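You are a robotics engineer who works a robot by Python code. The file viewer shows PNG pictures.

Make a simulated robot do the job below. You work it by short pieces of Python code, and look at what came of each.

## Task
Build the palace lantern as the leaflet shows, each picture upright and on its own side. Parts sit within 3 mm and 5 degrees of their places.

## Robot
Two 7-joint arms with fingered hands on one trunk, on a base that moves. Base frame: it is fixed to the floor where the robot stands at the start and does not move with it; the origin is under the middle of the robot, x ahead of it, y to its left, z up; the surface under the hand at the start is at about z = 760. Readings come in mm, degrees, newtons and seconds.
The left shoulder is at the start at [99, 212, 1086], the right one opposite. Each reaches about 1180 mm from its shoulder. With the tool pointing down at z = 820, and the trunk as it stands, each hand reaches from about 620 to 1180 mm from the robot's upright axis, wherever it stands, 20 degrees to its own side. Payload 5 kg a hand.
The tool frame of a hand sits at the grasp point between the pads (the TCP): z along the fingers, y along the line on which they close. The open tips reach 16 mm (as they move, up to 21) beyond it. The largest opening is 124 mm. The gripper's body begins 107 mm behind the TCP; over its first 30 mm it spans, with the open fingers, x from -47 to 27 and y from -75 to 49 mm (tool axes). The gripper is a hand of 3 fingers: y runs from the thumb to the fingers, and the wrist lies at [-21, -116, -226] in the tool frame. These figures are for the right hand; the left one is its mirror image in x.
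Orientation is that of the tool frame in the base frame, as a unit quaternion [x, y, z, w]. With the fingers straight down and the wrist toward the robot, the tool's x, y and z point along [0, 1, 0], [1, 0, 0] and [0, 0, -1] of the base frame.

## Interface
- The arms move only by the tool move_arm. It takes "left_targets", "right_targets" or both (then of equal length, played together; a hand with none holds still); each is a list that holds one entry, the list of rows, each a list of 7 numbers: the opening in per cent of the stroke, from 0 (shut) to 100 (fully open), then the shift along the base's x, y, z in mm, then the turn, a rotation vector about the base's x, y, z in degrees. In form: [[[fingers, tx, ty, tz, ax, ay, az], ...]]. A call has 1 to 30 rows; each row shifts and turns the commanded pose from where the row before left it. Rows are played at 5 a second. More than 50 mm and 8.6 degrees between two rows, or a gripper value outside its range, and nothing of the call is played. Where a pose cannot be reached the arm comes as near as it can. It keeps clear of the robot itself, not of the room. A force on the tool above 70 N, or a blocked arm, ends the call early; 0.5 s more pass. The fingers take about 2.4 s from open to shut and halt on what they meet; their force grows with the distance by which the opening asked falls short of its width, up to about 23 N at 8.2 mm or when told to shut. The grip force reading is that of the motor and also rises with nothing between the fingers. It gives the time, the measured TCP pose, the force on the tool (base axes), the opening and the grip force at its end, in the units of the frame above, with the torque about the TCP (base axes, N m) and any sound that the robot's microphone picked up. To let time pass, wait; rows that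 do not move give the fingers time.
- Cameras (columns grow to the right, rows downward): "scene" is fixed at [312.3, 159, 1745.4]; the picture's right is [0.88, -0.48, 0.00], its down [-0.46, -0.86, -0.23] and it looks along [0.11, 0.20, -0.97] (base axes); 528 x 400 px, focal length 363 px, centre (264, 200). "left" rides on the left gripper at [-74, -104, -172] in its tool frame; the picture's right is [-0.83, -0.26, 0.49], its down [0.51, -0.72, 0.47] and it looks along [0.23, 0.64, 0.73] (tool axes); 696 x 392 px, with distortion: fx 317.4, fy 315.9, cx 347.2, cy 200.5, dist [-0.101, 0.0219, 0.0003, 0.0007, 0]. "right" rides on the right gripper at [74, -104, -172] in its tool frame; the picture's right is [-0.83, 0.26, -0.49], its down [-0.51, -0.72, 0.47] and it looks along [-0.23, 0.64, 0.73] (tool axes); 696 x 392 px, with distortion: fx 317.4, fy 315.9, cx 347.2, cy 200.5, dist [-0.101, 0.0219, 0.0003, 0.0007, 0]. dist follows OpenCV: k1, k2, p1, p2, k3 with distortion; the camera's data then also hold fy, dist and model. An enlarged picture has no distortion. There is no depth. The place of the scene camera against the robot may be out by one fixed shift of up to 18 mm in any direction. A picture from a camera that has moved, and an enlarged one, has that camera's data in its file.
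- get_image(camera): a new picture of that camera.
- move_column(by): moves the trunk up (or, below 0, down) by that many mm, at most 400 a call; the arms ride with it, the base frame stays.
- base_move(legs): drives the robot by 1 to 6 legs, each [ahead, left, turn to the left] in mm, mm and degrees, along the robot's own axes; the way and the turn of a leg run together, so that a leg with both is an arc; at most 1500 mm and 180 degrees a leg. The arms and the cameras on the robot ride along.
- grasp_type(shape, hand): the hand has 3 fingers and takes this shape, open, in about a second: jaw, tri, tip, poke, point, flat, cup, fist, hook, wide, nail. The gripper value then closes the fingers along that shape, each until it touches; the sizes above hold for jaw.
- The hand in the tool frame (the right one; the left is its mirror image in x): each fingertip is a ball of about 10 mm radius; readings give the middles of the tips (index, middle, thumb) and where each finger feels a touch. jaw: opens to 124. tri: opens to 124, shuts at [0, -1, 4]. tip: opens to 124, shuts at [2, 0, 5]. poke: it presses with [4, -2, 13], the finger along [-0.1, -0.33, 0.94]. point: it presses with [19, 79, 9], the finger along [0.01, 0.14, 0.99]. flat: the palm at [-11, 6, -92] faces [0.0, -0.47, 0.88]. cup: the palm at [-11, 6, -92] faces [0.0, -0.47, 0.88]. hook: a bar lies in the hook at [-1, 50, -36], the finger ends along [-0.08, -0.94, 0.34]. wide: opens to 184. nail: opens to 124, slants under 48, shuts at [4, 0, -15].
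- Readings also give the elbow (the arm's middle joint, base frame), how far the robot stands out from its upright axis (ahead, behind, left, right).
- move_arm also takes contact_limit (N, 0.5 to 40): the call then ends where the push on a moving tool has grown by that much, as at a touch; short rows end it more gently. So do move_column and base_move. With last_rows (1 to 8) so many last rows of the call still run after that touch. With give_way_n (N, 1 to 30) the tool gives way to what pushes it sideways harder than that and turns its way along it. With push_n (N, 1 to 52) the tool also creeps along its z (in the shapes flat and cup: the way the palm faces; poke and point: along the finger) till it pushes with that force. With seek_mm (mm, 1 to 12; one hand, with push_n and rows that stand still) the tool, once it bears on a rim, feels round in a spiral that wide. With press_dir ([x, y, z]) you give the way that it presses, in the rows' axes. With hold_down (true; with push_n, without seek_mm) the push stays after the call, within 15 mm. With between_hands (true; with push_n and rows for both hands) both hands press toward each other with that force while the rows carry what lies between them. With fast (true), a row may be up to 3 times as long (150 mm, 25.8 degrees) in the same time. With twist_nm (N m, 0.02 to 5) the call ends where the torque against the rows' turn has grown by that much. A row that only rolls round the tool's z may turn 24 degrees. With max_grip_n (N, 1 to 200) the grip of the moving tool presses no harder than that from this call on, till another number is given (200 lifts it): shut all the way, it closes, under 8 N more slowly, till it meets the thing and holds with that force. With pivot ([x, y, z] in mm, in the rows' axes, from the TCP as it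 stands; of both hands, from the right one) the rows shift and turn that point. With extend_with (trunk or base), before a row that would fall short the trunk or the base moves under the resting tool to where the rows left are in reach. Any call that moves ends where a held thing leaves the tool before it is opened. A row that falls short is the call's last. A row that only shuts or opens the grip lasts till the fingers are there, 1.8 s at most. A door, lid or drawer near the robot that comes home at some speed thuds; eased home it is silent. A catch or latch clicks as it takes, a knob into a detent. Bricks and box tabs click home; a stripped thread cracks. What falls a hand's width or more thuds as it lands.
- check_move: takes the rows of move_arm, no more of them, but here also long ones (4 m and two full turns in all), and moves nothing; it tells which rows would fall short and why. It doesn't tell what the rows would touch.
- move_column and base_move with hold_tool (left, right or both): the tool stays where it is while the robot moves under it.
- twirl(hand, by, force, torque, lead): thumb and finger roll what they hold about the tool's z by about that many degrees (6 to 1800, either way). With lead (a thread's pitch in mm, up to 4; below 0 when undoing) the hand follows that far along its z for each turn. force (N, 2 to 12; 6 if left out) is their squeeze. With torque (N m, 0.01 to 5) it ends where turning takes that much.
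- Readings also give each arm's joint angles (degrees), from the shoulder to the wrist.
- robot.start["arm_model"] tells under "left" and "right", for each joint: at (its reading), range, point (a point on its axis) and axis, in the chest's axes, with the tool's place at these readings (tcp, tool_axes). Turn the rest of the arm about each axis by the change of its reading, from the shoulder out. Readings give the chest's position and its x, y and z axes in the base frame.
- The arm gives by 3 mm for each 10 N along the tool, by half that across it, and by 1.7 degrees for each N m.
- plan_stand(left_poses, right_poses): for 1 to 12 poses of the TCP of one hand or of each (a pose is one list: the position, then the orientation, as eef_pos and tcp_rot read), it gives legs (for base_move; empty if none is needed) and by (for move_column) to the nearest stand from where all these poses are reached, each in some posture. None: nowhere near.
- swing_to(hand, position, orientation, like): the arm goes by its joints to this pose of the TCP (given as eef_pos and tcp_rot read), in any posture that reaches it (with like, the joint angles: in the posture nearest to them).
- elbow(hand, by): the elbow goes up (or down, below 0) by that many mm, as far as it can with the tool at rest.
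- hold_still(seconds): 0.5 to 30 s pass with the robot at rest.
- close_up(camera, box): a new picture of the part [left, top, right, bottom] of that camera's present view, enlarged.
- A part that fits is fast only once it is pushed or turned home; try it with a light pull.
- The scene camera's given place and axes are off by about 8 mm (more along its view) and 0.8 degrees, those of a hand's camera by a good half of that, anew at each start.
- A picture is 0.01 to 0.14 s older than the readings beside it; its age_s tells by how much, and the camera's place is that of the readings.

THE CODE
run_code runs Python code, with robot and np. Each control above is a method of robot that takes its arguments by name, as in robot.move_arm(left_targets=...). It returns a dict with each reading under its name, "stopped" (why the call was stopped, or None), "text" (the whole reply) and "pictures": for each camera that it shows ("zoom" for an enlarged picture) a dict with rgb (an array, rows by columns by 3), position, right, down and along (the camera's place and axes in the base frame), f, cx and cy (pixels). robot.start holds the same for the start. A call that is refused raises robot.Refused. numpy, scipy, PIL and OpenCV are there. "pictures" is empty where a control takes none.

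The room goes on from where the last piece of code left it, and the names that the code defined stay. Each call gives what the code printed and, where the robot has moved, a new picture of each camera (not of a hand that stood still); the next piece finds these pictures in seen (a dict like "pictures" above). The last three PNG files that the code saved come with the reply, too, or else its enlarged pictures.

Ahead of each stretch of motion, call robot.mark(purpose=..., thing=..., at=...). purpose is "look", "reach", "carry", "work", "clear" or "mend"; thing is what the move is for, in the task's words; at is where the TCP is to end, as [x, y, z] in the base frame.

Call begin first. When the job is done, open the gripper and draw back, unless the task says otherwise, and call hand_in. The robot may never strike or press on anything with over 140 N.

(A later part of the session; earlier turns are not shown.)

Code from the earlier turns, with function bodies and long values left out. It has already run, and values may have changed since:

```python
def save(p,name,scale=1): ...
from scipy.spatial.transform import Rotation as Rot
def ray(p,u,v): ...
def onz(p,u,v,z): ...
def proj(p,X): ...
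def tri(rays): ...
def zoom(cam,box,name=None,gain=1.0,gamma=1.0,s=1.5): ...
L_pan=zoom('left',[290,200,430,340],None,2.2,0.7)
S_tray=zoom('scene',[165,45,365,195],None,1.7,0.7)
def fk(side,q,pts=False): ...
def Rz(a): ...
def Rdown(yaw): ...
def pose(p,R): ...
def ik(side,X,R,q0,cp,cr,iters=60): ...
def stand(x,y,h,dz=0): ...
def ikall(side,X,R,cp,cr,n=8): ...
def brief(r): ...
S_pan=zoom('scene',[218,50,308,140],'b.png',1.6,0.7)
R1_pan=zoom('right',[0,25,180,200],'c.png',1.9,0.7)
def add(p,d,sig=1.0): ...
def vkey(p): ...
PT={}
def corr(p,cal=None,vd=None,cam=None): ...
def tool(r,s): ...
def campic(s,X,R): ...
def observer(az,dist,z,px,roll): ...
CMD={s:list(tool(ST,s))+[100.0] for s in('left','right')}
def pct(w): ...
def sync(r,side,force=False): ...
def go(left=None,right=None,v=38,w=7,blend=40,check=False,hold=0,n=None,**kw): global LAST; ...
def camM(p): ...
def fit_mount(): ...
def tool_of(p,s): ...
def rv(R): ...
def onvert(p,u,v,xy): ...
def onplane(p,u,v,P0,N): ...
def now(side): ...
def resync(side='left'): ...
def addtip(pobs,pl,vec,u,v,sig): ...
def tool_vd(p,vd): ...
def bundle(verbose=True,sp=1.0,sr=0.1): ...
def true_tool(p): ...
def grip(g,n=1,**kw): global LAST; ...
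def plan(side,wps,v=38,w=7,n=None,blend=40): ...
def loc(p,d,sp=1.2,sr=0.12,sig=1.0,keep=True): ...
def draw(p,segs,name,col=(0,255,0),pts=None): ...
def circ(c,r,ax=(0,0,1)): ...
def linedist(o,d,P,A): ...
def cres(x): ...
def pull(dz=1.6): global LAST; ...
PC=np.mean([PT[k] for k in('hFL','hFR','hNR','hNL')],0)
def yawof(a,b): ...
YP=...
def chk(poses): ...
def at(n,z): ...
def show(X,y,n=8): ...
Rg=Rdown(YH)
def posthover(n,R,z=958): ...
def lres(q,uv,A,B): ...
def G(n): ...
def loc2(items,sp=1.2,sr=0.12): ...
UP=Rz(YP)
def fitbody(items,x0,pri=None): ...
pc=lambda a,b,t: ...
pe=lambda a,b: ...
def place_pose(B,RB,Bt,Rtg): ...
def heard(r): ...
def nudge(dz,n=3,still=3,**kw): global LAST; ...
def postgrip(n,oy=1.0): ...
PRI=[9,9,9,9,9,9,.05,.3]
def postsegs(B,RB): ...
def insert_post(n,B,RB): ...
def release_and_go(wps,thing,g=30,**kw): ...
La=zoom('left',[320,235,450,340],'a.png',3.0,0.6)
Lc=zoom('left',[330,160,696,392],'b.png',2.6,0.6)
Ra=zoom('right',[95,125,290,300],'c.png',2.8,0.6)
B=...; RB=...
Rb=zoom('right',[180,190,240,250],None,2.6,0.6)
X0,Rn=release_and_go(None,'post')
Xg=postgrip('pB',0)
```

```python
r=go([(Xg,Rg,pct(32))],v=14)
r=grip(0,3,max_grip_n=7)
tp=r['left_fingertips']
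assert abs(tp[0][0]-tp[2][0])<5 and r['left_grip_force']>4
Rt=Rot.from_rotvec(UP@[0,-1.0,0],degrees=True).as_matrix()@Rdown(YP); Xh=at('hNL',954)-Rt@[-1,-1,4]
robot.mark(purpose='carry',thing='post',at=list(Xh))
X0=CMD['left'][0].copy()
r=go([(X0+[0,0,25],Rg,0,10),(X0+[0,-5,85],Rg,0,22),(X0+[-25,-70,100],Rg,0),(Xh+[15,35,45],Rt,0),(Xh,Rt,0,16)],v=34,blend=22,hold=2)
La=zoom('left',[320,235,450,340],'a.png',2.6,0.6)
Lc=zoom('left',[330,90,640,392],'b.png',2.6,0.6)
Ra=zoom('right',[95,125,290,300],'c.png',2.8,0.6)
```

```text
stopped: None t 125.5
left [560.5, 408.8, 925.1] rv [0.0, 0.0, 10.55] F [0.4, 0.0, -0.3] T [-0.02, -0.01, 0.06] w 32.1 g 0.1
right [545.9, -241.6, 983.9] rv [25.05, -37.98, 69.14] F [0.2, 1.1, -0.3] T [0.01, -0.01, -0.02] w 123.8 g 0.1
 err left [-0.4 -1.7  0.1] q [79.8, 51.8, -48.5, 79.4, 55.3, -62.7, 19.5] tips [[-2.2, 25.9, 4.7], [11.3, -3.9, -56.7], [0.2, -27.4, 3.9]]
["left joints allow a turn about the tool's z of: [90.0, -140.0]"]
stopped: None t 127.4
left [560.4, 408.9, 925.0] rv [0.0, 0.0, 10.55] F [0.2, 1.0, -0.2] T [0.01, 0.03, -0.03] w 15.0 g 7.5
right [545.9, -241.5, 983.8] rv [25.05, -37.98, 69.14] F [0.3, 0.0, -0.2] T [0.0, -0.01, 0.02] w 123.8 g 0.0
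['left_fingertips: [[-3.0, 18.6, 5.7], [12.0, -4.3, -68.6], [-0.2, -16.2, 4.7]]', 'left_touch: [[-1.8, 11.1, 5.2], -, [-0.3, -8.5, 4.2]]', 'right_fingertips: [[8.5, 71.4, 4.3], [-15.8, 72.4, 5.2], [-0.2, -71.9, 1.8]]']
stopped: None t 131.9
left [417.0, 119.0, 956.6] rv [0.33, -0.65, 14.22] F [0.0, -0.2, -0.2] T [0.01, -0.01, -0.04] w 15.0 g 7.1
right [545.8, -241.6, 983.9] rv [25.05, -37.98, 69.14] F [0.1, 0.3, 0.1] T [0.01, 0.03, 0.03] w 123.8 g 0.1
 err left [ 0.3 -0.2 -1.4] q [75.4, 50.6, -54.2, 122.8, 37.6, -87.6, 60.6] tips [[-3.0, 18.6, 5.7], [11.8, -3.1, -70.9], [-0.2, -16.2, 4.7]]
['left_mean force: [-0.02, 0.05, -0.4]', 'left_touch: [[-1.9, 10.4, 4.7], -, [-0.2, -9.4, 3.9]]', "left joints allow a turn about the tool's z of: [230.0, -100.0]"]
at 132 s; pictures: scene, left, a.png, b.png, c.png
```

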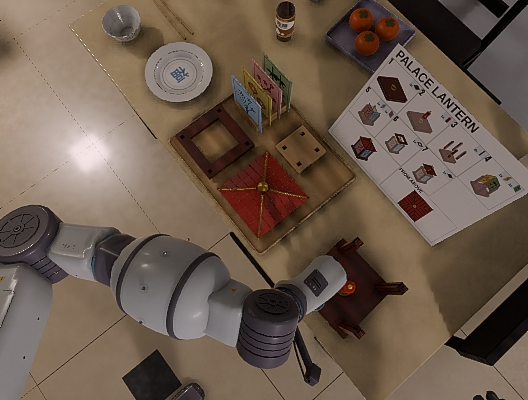

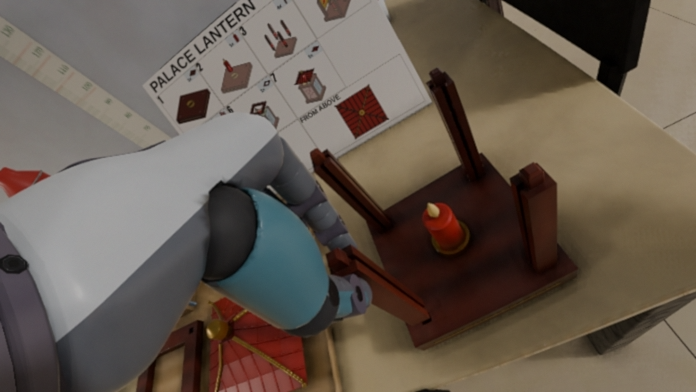

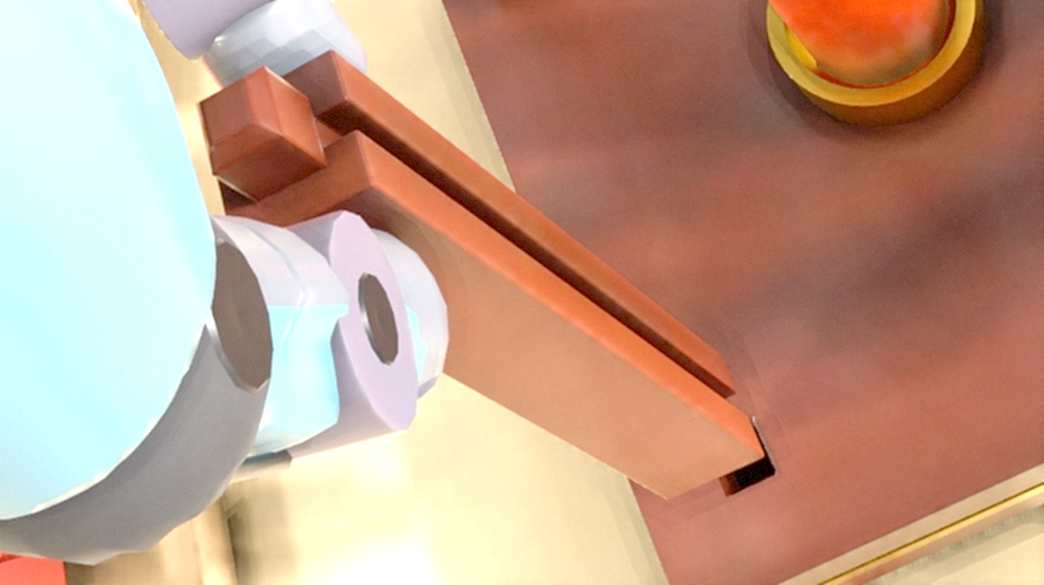

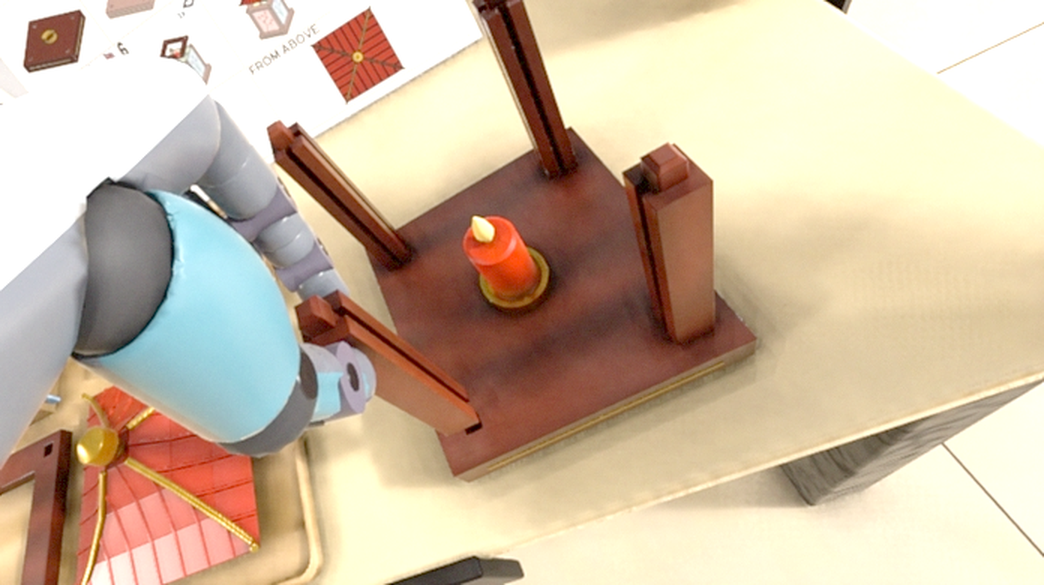

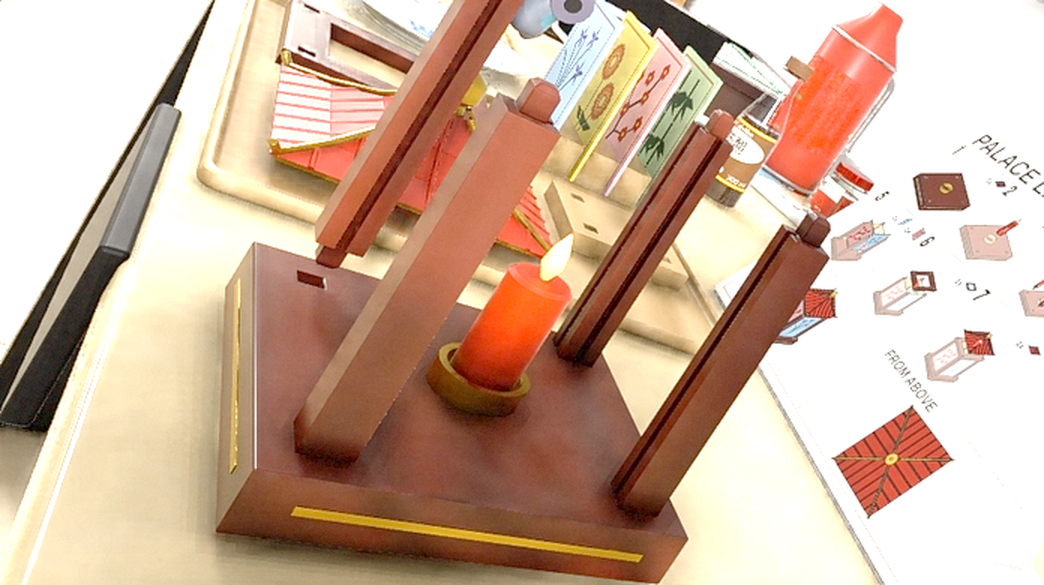

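```python
Rb=zoom('right',[100,150,180,225],'a.png',2.4,0.6)
```

```text
at 132 s; pictures: a.png
```

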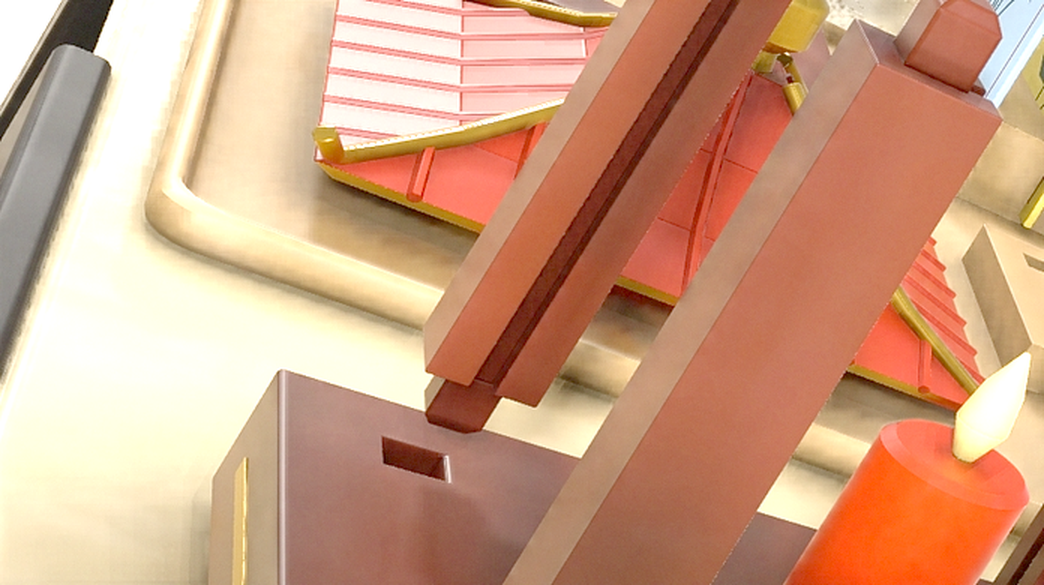

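```python
loc2([(Rb,'cNL',(280,369)),(Rb,'hNL',(416.5,459.5)),(Ra,'cFR',(688,538)),(Ra,'cNR',(255,469))])
loc2([(Lc,'cNL',(453,475)),(Lc,'cNR',(757,339)),(Lc,'cFR',(571,126)),(La,('cFL','cNL'),(442,0)),(La,('cFL','cNL'),(668,583)),(La,('cNR','cNL'),(1040,463))])
B,RB,ex=fitbody([(La,pc(1,-1,1),(333,50)),(La,pc(-1,-1,1),(373,186)),(La,pc(-1,-1,0),(766,456)),(La,pc(-1,1,0),(668,500)),(La,pc(1,-1,0),(722,355)),(La,pe(-1,1),(443,371)),
 (Rb,pc(1,-1,0),(536,406)),(Rb,pc(-1,1,0),(423,328)),(Rb,pc(-1,-1,0),(426,371)),(Rb,pe(1,-1),(791,0)),(Rb,pe(-1,1),(627,0))],np.r_[at('hNL',815),0,0,0,9.75,150],pri=PRI)
print(PT['hNL'])
assert np.linalg.norm(B[:2]-PT['hNL'][:2])<5
Xn,Rn=insert_post('hNL',B,RB)
Rb=zoom('right',[100,150,180,225],None,2.4,0.6); loc2([(Rb,'cNL',(280,369))])
draw(Rb,postsegs(at('hNL',PC[2]),UP)[:1],'b.png',pts=[PT['cNL']])
```

```text
loc right [0.67, -0.08, -0.26, -0.02, -0.02, -0.01] res [1.1, -0.0, -1.7, -0.1, 0.1, 0.0, 0.6, 0.4]
loc left [0.94, -0.47, 0.35, -0.05, -0.06, 0.14] res [-0.1, 1.6, 0.1, -1.2, -0.6, 0.2, 0.1, -0.3, 0.1]
fit [417.35, 118.5, 815.37, 0.17, 0.08, -1.34, 9.76, 149.43] 
 sd [0.08, 0.14, 0.15, 0.08, 0.09, 0.31, 0.03, 0.37] 
 res [-0.3, -0.8, 0.2, -0.8, -1.2, 0.4, 0.8, -1.1, 0.4, 0.6, -1.5, -0.1, 1.0, 1.1, -0.1, -0.2, 0.6, -1.4, -1.1, 0.1, 0.1, 0.0, 0.0, 0.0, -0.1, 0.1, -1.9]
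[416.1 118.  792.4]
[415.2 119.  935.3] [-0.02, -1.09, 15.34]
stopped: None t 134.5
left [414.6, 119.0, 933.3] rv [0.16, -0.97, 15.44] F [0.3, 1.0, 4.7] T [-0.05, -0.02, 0.01] w 15.0 g 7.2
right [546.8, -241.5, 984.4] rv [25.05, -37.98, 69.14] F [-0.3, -1.0, 0.5] T [-0.03, -0.04, -0.03] w 123.8 g 0.1
 err left [-0.6  0.   1. ] q [73.9, 50.7, -55.6, 122.5, 35.1, -86.2, 62.6] tips [[-3.0, 18.6, 5.7], [11.8, -3.1, -70.9], [-0.2, -16.2, 4.7]]
['left_mean force: [-0.23, 0.17, 5.02]', 'left_touch: [[-2.3, 10.9, 4.9], -, [0.2, -9.3, 4.4]]', "left joints allow a turn about the tool's z of: [230.0, -100.0]"]
loc right [0.6, -0.05, -0.17, -0.02, -0.03, -0.06] res [0.0, 0.1]
at 135 s; pictures: scene, left, b.png
```

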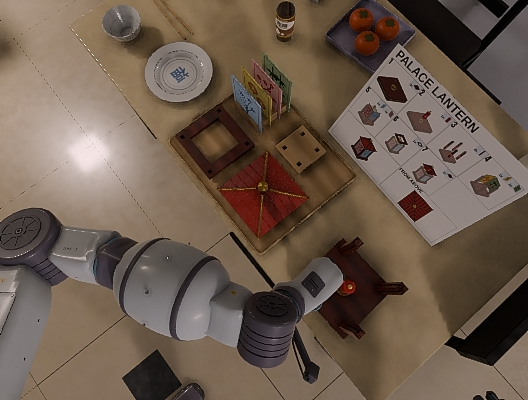

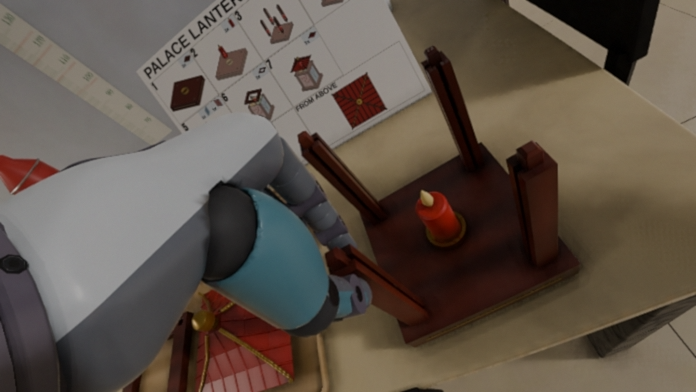

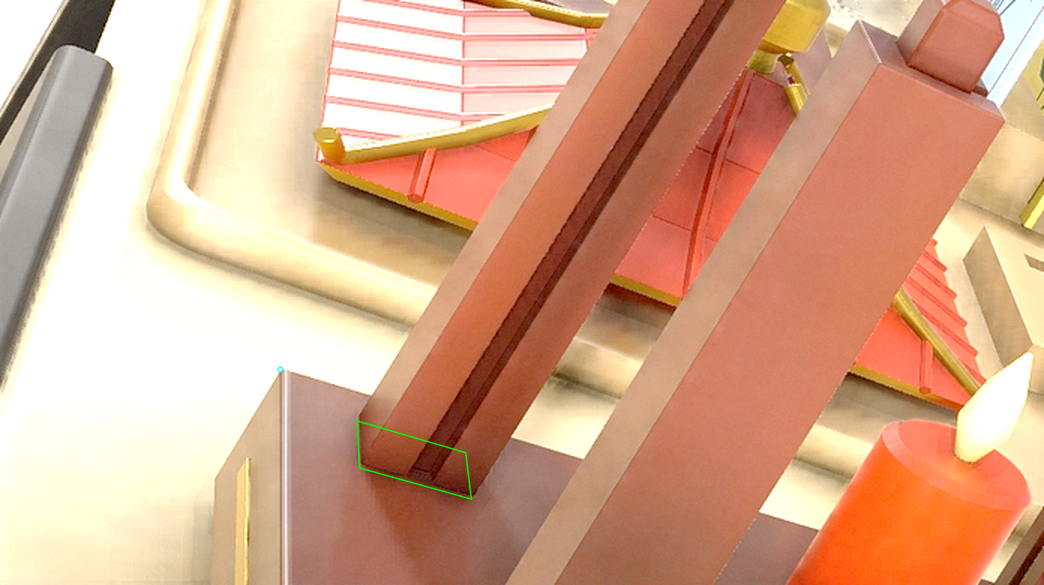

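```python
X0,Rn=release_and_go(None,'post')
def pan(k):
    a_,b_=PT[k+'TR'],PT[k+'TL']; return (a_+b_)/2,yawof(a_,b_)-90,np.linalg.norm(a_-b_)
for k in 'bykg': print(k,pan(k))
YK=np.mean([pan(k)[1] for k in 'bykg'])
def Rpan(yaw,t=4): return Rot.from_rotvec(Rz(yaw)@[0,-t,0],degrees=True).as_matrix()@Rdown(yaw)
Rk=Rpan(YK); print(Rk@[0,0,-100],Rk@[0,10,0])
Cg=pan('g')[0]
robot.mark(purpose='reach',thing='green panel',at=list(Cg))
r=go([(X0+[0,0,58],Rn,pct(30),20),(X0+[15,50,90],Rn,pct(40)),(Cg+[-6,-15,115],Rk,pct(100))],v=42,blend=22)
r=robot.grasp_type(shape='jaw',hand='left'); LAST=r; CMD['left'][2]=100
r=go([(Cg+[0,0,35],Rk,pct(16))],v=12,hold=2)
a=zoom('left',[200,200,520,392],'a.png',1.8,0.7)
b=zoom('right',[195,75,295,175],'b.png',1.8,0.7)
c=zoom('scene',[275,215,425,355],'c.png',2.2,0.65)
```

```text
stopped: None t 136.8
left [414.6, 119.0, 933.7] rv [0.08, -0.89, 15.44] F [0.0, 0.5, -0.1] T [-0.01, 0.0, 0.02] w 29.5 g 0.1
right [547.2, -241.4, 984.4] rv [25.05, -37.98, 69.14] F [0.5, 0.7, 0.2] T [0.05, -0.03, 0.01] w 123.8 g 0.1
['left_fingertips: [[-2.0, 25.4, 5.4], [13.0, -5.4, -58.1], [0.5, -26.1, 3.4]]', 'right_fingertips: [[8.5, 71.4, 4.3], [-15.8, 72.4, 5.2], [-0.2, -71.9, 1.8]]']
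b (array([506.9, 604.8, 917.4]), np.float64(10.972006109131954), np.float64(117.76544354597729))
y (array([540.5, 611. , 917.4]), np.float64(11.046155136691823), np.float64(117.60027459326615))
k (array([573.5, 617.4, 917.4]), np.float64(10.976159525863892), np.float64(117.50368478896358))
g (array([606.4, 623.2, 917.4]), np.float64(10.713922968891993), np.float64(118.13074413408647))
[-6.8 -1.3 99.8] [9.8 1.9 0.7]
stopped: None t 140.9
left [598.4, 607.5, 1032.8] rv [0.32, -3.9, 11.37] F [0.7, -0.1, -0.2] T [0.0, -0.01, 0.02] w 95.6 g 0.0
right [547.0, -241.4, 984.5] rv [25.05, -37.98, 69.14] F [0.9, 0.2, 0.8] T [-0.01, 0.0, 0.01] w 123.8 g 0.0
 err left [-2.  -0.7  0.4] q [95.8, 45.9, -42.9, 44.3, 64.6, -61.9, -12.1] tips [[-0.1, 55.9, 5.1], [14.0, -3.7, -56.8], [0.2, -57.3, 4.0]]
["left joints allow a turn about the tool's z of: [20.0, -90.0]"]
stopped: None t 144.7
left [606.4, 623.0, 953.1] rv [0.41, -3.98, 11.37] F [0.0, -0.3, -0.5] T [0.01, -0.03, 0.01] w 15.9 g 0.2
right [547.2, -241.4, 984.3] rv [25.05, -37.98, 69.14] F [-1.5, 0.6, -0.3] T [-0.04, -0.02, -0.04] w 123.8 g 0.0
 err left [-0.  -0.2  0.7] q [93.4, 42.1, -42.4, 34.3, 66.6, -54.9, -19.4] tips [[-8.1, 16.7, 4.1], [15.5, 16.8, 4.8], [-0.1, -18.9, 3.9]]
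['left_mean force: [0.1, 0.05, 0.01]', "left joints allow a turn about the tool's z of: [10.0, -80.0]"]
at 145 s; pictures: scene, left, a.png, b.png, c.png
```

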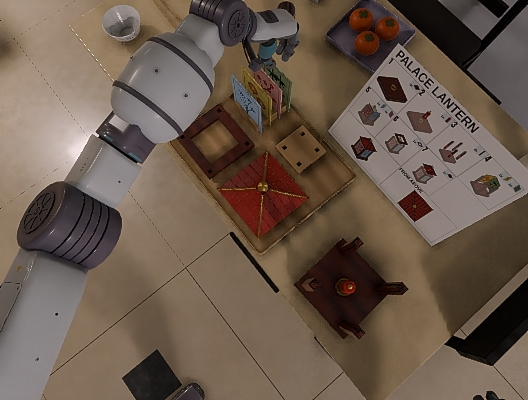

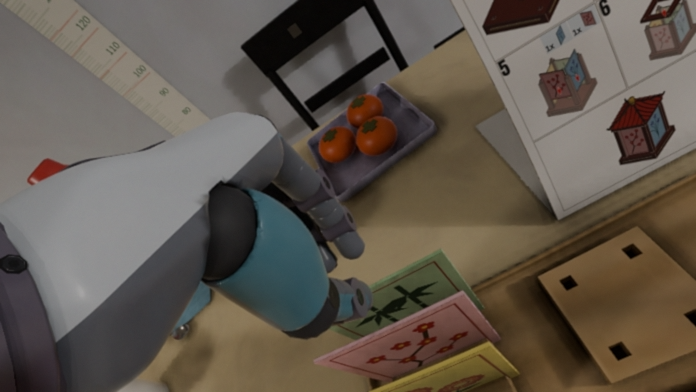

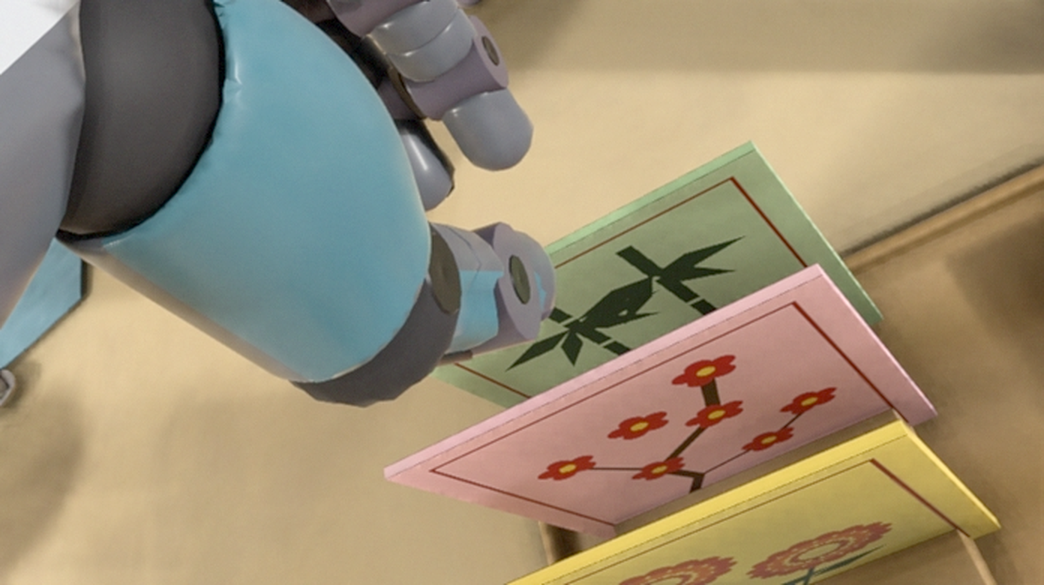

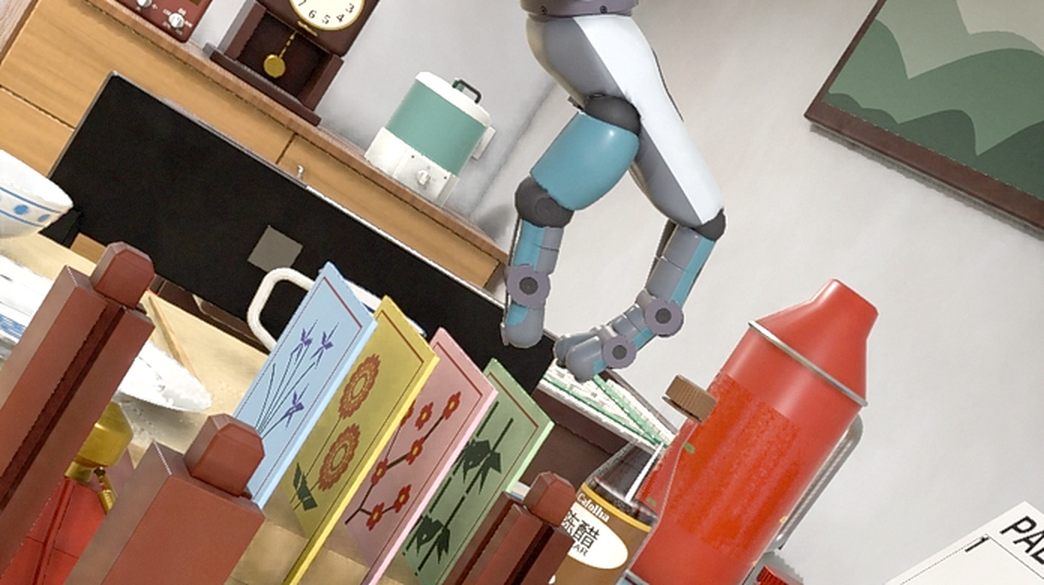

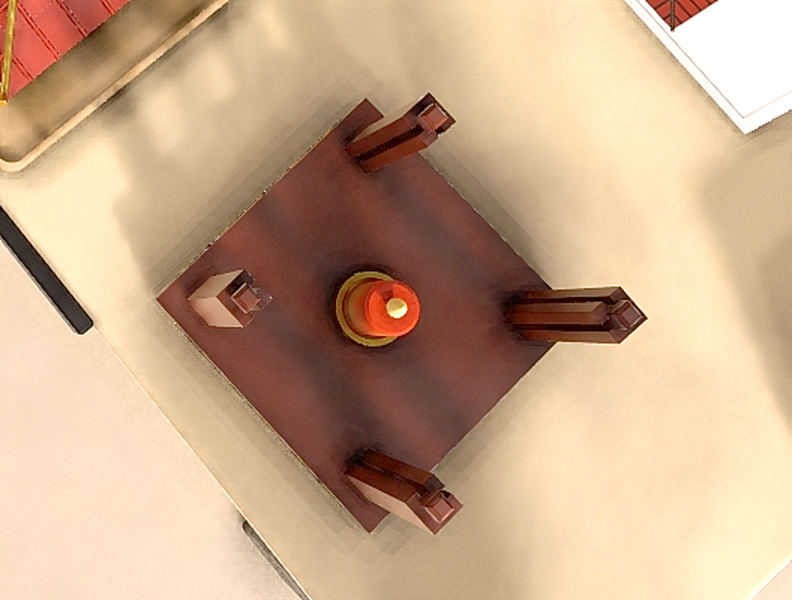

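```python
Lg=a
loc(Lg,dict(gTR=(751,144),kTR=(820,267),kTL=(385,472),yTR=(901,422)),sig=1.5)
X,R=true_tool(Lg); print(X,rv(R),CMD['left'][0],R.T@(Cg-X))
print('thick',np.linalg.norm(onz(corr(Lg),818,264,917.4)-onz(corr(Lg),823,273,917.4)))
def ideal_tops(z=150):
    S=[]
    for n in('hFL','hFR','hNR','hNL'):
        B_=at(n,PC[2]+0.3)
        for zz,hh in((z,9.75),(z+12,3.5)): S.append([B_+UP@[a_*hh,b_*hh,zz] for a_,b_ in((1,1),(1,-1),(-1,-1),(-1,1),(1,1))])
    return S
S1=zoom('scene',[335,228,415,302],None,2.2,0.6,2.0); draw(S1,ideal_tops(),'a.png',pts=[PT['cFL']])
S2=zoom('scene',[290,268,378,345],None,2.2,0.6,2.0); draw(S2,ideal_tops(),'b.png',pts=[PT['cNL'],PT['cNR']])
```

```text
loc left [0.18, -0.95, -0.05, -0.04, 0.02, 0.01] res [3.8, 0.0, -2.9, -0.3, -0.4, 1.3, 0.1, -0.9]
[607.8 624.4 952. ] [0.51, -4.05, 11.47] [606.4 623.2 952.4] [-0.9 -4.1 34.4]
thick 2.2110538347587823
at 145 s; pictures: a.png, b.png
```

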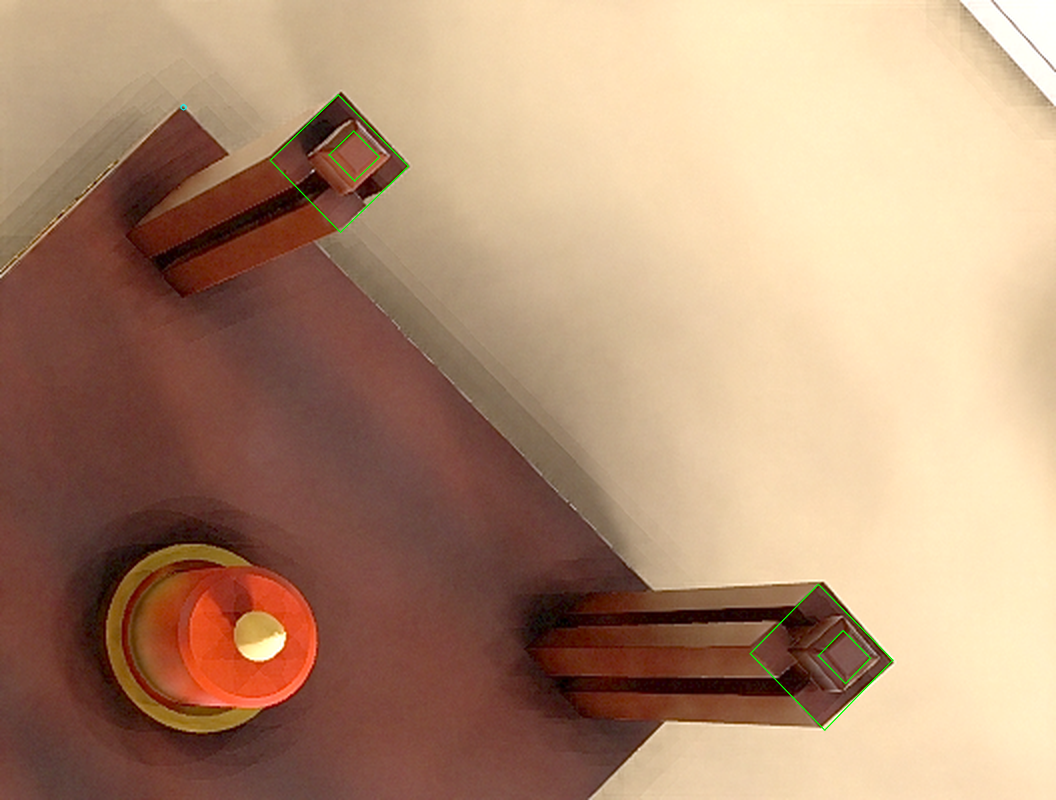

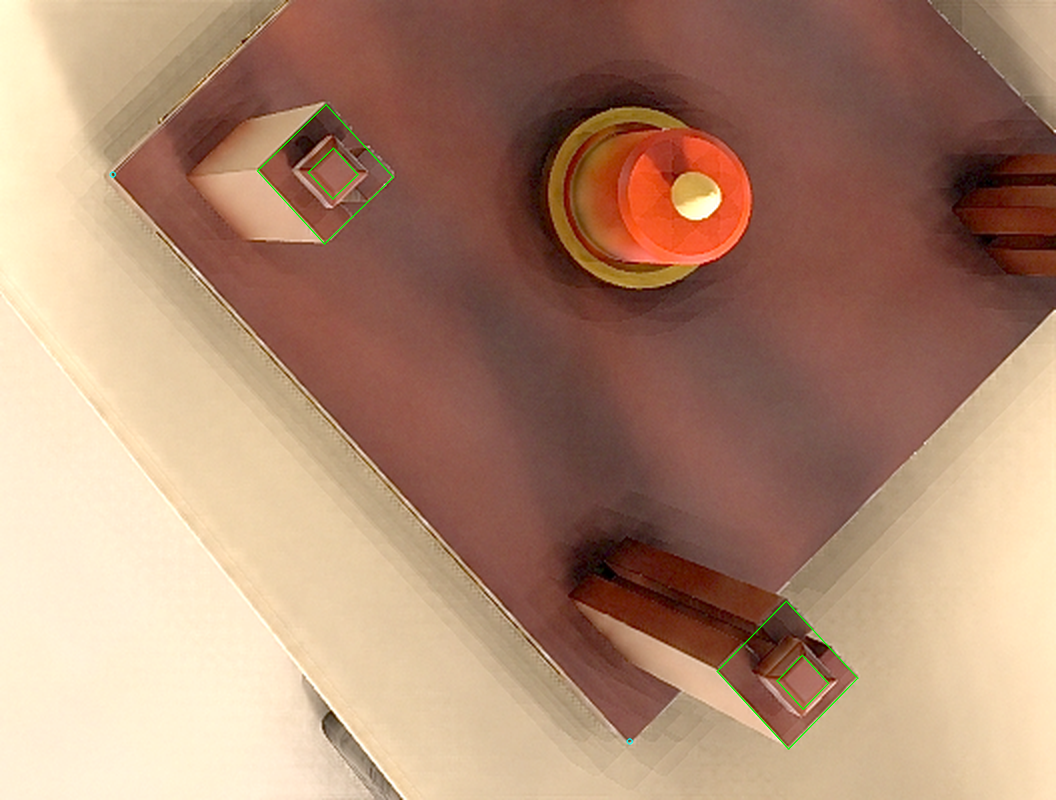

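```python
CMD['left'][0]=0.6*X+0.4*np.array(LAST['left_eef_pos']); CMD['left'][1]=R
Xg=Cg-[0,0,11]-Rk@[0,-0.8,4.2]
robot.mark(purpose='reach',thing='green panel',at=list(Xg))
r=go([(Xg+[0,0,28],Rk,pct(16)),(Xg,Rk,pct(16))],v=11,blend=4)
r=grip(0,3,max_grip_n=12); print(r.get('left_mean force'))
a=zoom('left',[200,180,520,392],'a.png',1.8,0.7)
b=zoom('right',[205,100,285,180],'b.png',1.8,0.7)
```

```text
stopped: None t 146.2
left [605.6, 620.4, 910.7] rv [0.41, -3.98, 10.96] F [1.1, 0.8, 0.6] T [-0.02, 0.01, 0.01] w 15.0 g 0.1
right [547.1, -241.5, 984.4] rv [25.05, -37.98, 69.14] F [-0.4, 0.4, -0.3] T [0.0, -0.02, 0.02] w 123.8 g 0.0
 err left [-1.3 -2.9  0. ] q [91.5, 40.4, -41.1, 30.9, 67.6, -52.1, -23.0] tips [[-8.6, 17.2, 4.4], [15.7, 18.0, 4.8], [-0.4, -18.5, 3.9]]
['left_touch: [-, -, [-0.9, -35.1, -8.8]]', "left joints allow a turn about the tool's z of: [10.0, -80.0]"]
stopped: None t 147.5
left [605.7, 622.5, 910.2] rv [0.41, -3.98, 10.96] F [-0.8, 0.2, 0.6] T [0.01, 0.0, 0.0] w 1.0 g 12.0
right [547.3, -241.2, 984.2] rv [25.05, -37.98, 69.14] F [0.4, -0.5, -0.7] T [0.02, -0.04, 0.0] w 123.8 g 0.0
['left_fingertips: [[-8.5, 9.0, 3.9], [15.6, 9.8, 5.2], [-0.1, -8.9, 2.8]]', 'left_touch: [[-8.7, 1.8, 4.3], [15.5, 2.1, 4.0], [0.4, -1.2, 3.8]]', 'right_fingertips: [[8.5, 71.4, 4.3], [-15.8, 72.4, 5.2], [-0.2, -71.9, 1.8]]']
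[0.08, 0.04, 0.24]
at 148 s; pictures: scene, left, a.png, b.png
```

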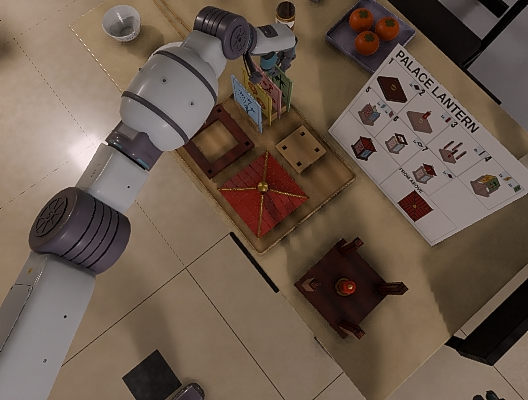

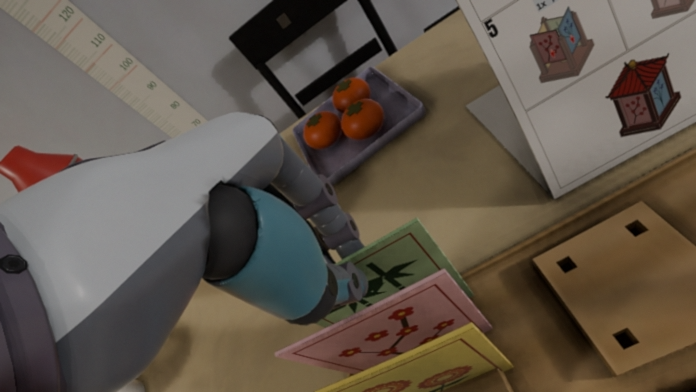

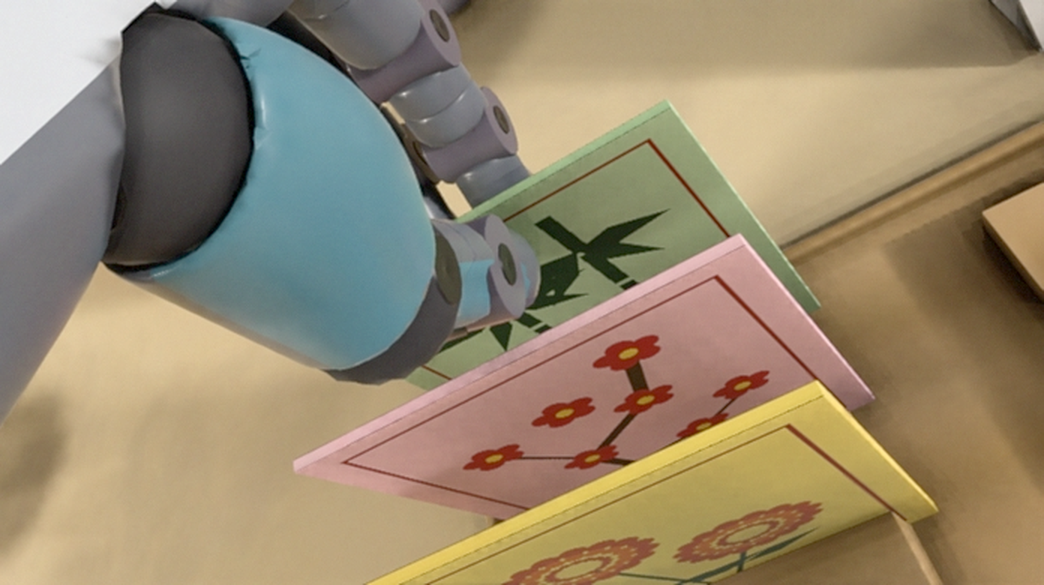

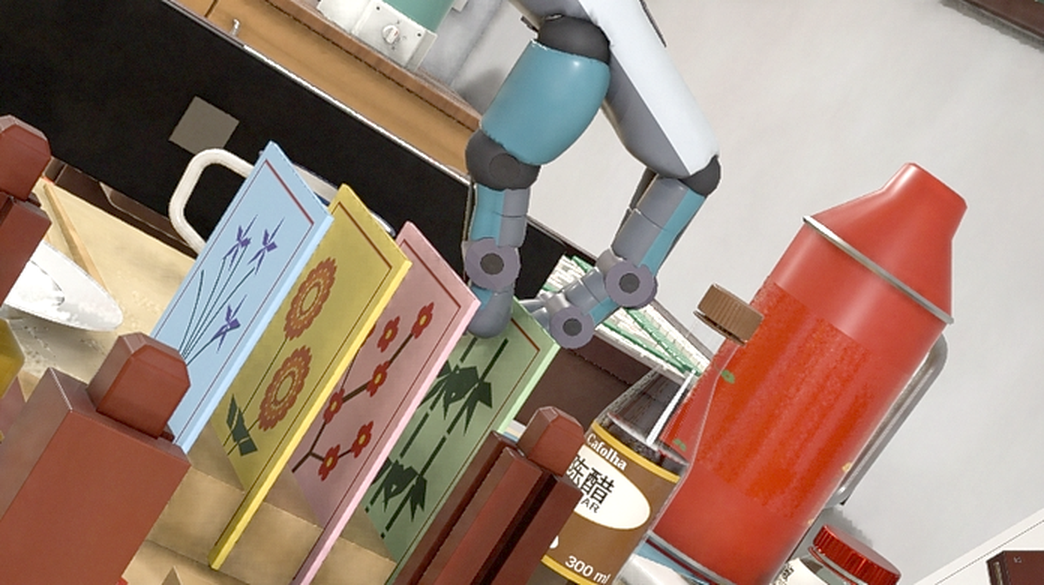

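```python
bb=tri([ray(corr(S_tray),380,349),ray(corr(L_pan),719,380),ray(corr(S_pan),384,549),ray(corr(R1_pan),269,440)]); print(bb)
HP=917.4-bb[0][2]; print(HP)
assert 145<HP<156
Rt=Rpan(YP); Mb=(at('hFL',0)+at('hFR',0))/2
Xh=Mb+[0,0,962+HP-11]-Rt@[0,0,4.2]
X0=CMD['left'][0].copy()
robot.mark(purpose='carry',thing='green panel',at=list(Xh))
r=go([(X0+[0,0,35],Rk,0,10),(X0+[0,0,165],Rk,0,28),(X0+[0,-60,215],Rk,0),(Xh+[-3,50,22],Rt,0),(Xh,Rt,0,14)],v=38,blend=20,hold=3)
La=zoom('left',[290,170,530,392],'a.png',2.2,0.65)
Ra=zoom('right',[190,50,370,250],'b.png',2.2,0.65)
```

```text
(array([516.7, 547.5, 767.1]), [0.2, 0.4, 0.5, 0.3])
150.3367140171473
Traceback (most recent call last):
  File "code82", line 9, in <module>
    r=go([(X0+[0,0,35],Rk,0,10),(X0+[0,0,165],Rk,0,28),(X0+[0,-60,215],Rk,0),(Xh+[-3,50,22],Rt,0),(Xh,Rt,0,14)],v=38,blend=20,hold=3)
  File "code20", line 37, in go
    r=robot.move_arm(**args,**kw)
Refused: the rows must be a list of 1 to 30 entries
at 148 s; pictures: none, as the robot has not moved
```

```python
W=[(X0+[0,0,35],Rk,0,11),(X0+[0,0,165],Rk,0,30),(X0+[0,-60,215],Rk,0),(Xh+[-3,50,22],Rt,0),(Xh,Rt,0,25)]
n=len(plan('left',W,42,7,None,20)[0]); print(n)
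r=go(W,v=42,blend=20,hold=min(3,30-n))
La=zoom('left',[290,170,530,392],'a.png',2.2,0.65)
Ra=zoom('right',[190,50,370,250],'b.png',2.2,0.65)
```

```text
24
stopped: None t 153.0
left [556.4, 85.0, 1104.2] rv [0.16, -3.57, 13.89] F [-0.6, -0.1, 0.2] T [0.01, -0.02, -0.03] w 0.8 g 12.0
right [547.2, -241.3, 984.4] rv [25.05, -37.98, 69.14] F [-0.1, 0.1, 0.7] T [-0.04, 0.01, -0.04] w 123.8 g 0.0
 err left [-1.4 -1.3 -1.3] q [94.2, 36.3, -55.0, 104.0, 43.0, -92.6, 53.5] tips [[-7.8, 8.9, 4.2], [15.8, 9.4, 3.8], [-0.1, -8.9, 2.8]]
['left_mean force: [-0.42, -0.21, -0.3]', 'left_touch: [[-8.4, 1.5, 4.3], [16.2, 1.9, 3.3], [0.8, -1.5, 3.8]]', "left joints allow a turn about the tool's z of: [210.0, -140.0]"]
at 153 s; pictures: scene, left, a.png, b.png
```

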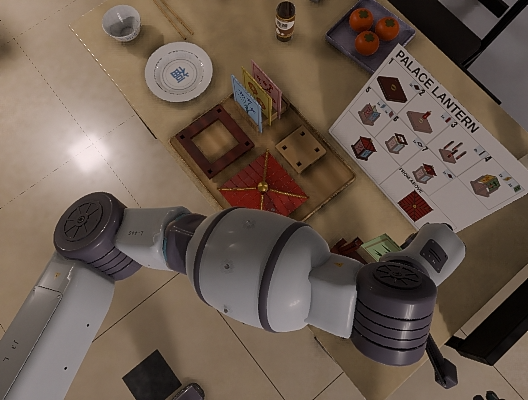

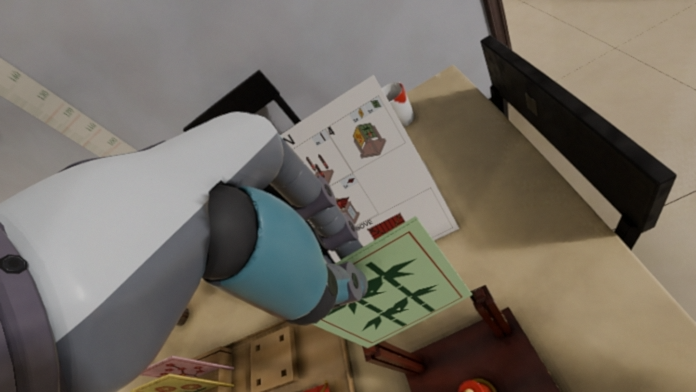

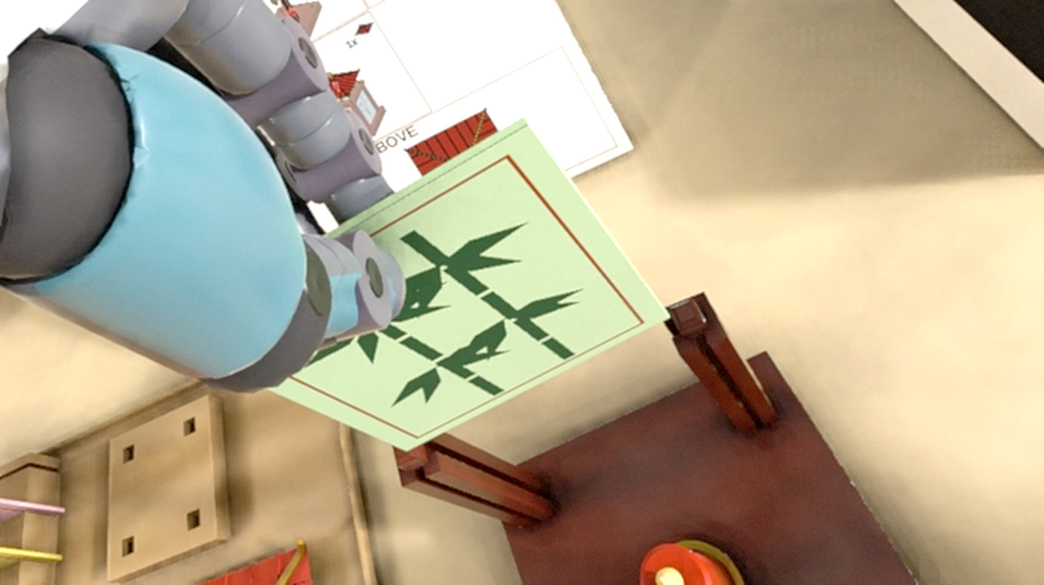

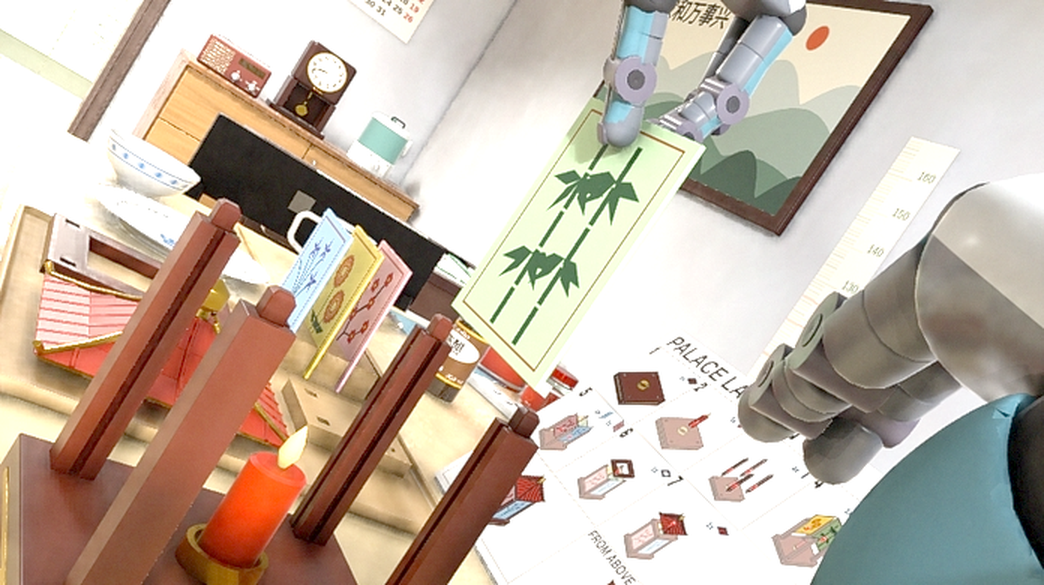

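```python
Lb=zoom('left',[350,275,530,385],'a.png',1.7,0.7)
Rb=zoom('right',[228,140,312,205],'b.png',1.5,0.75)
Rt_=zoom('right',[270,60,370,140],'c.png',1.3,0.9)
```

```text
at 153 s; pictures: a.png, b.png, c.png
```

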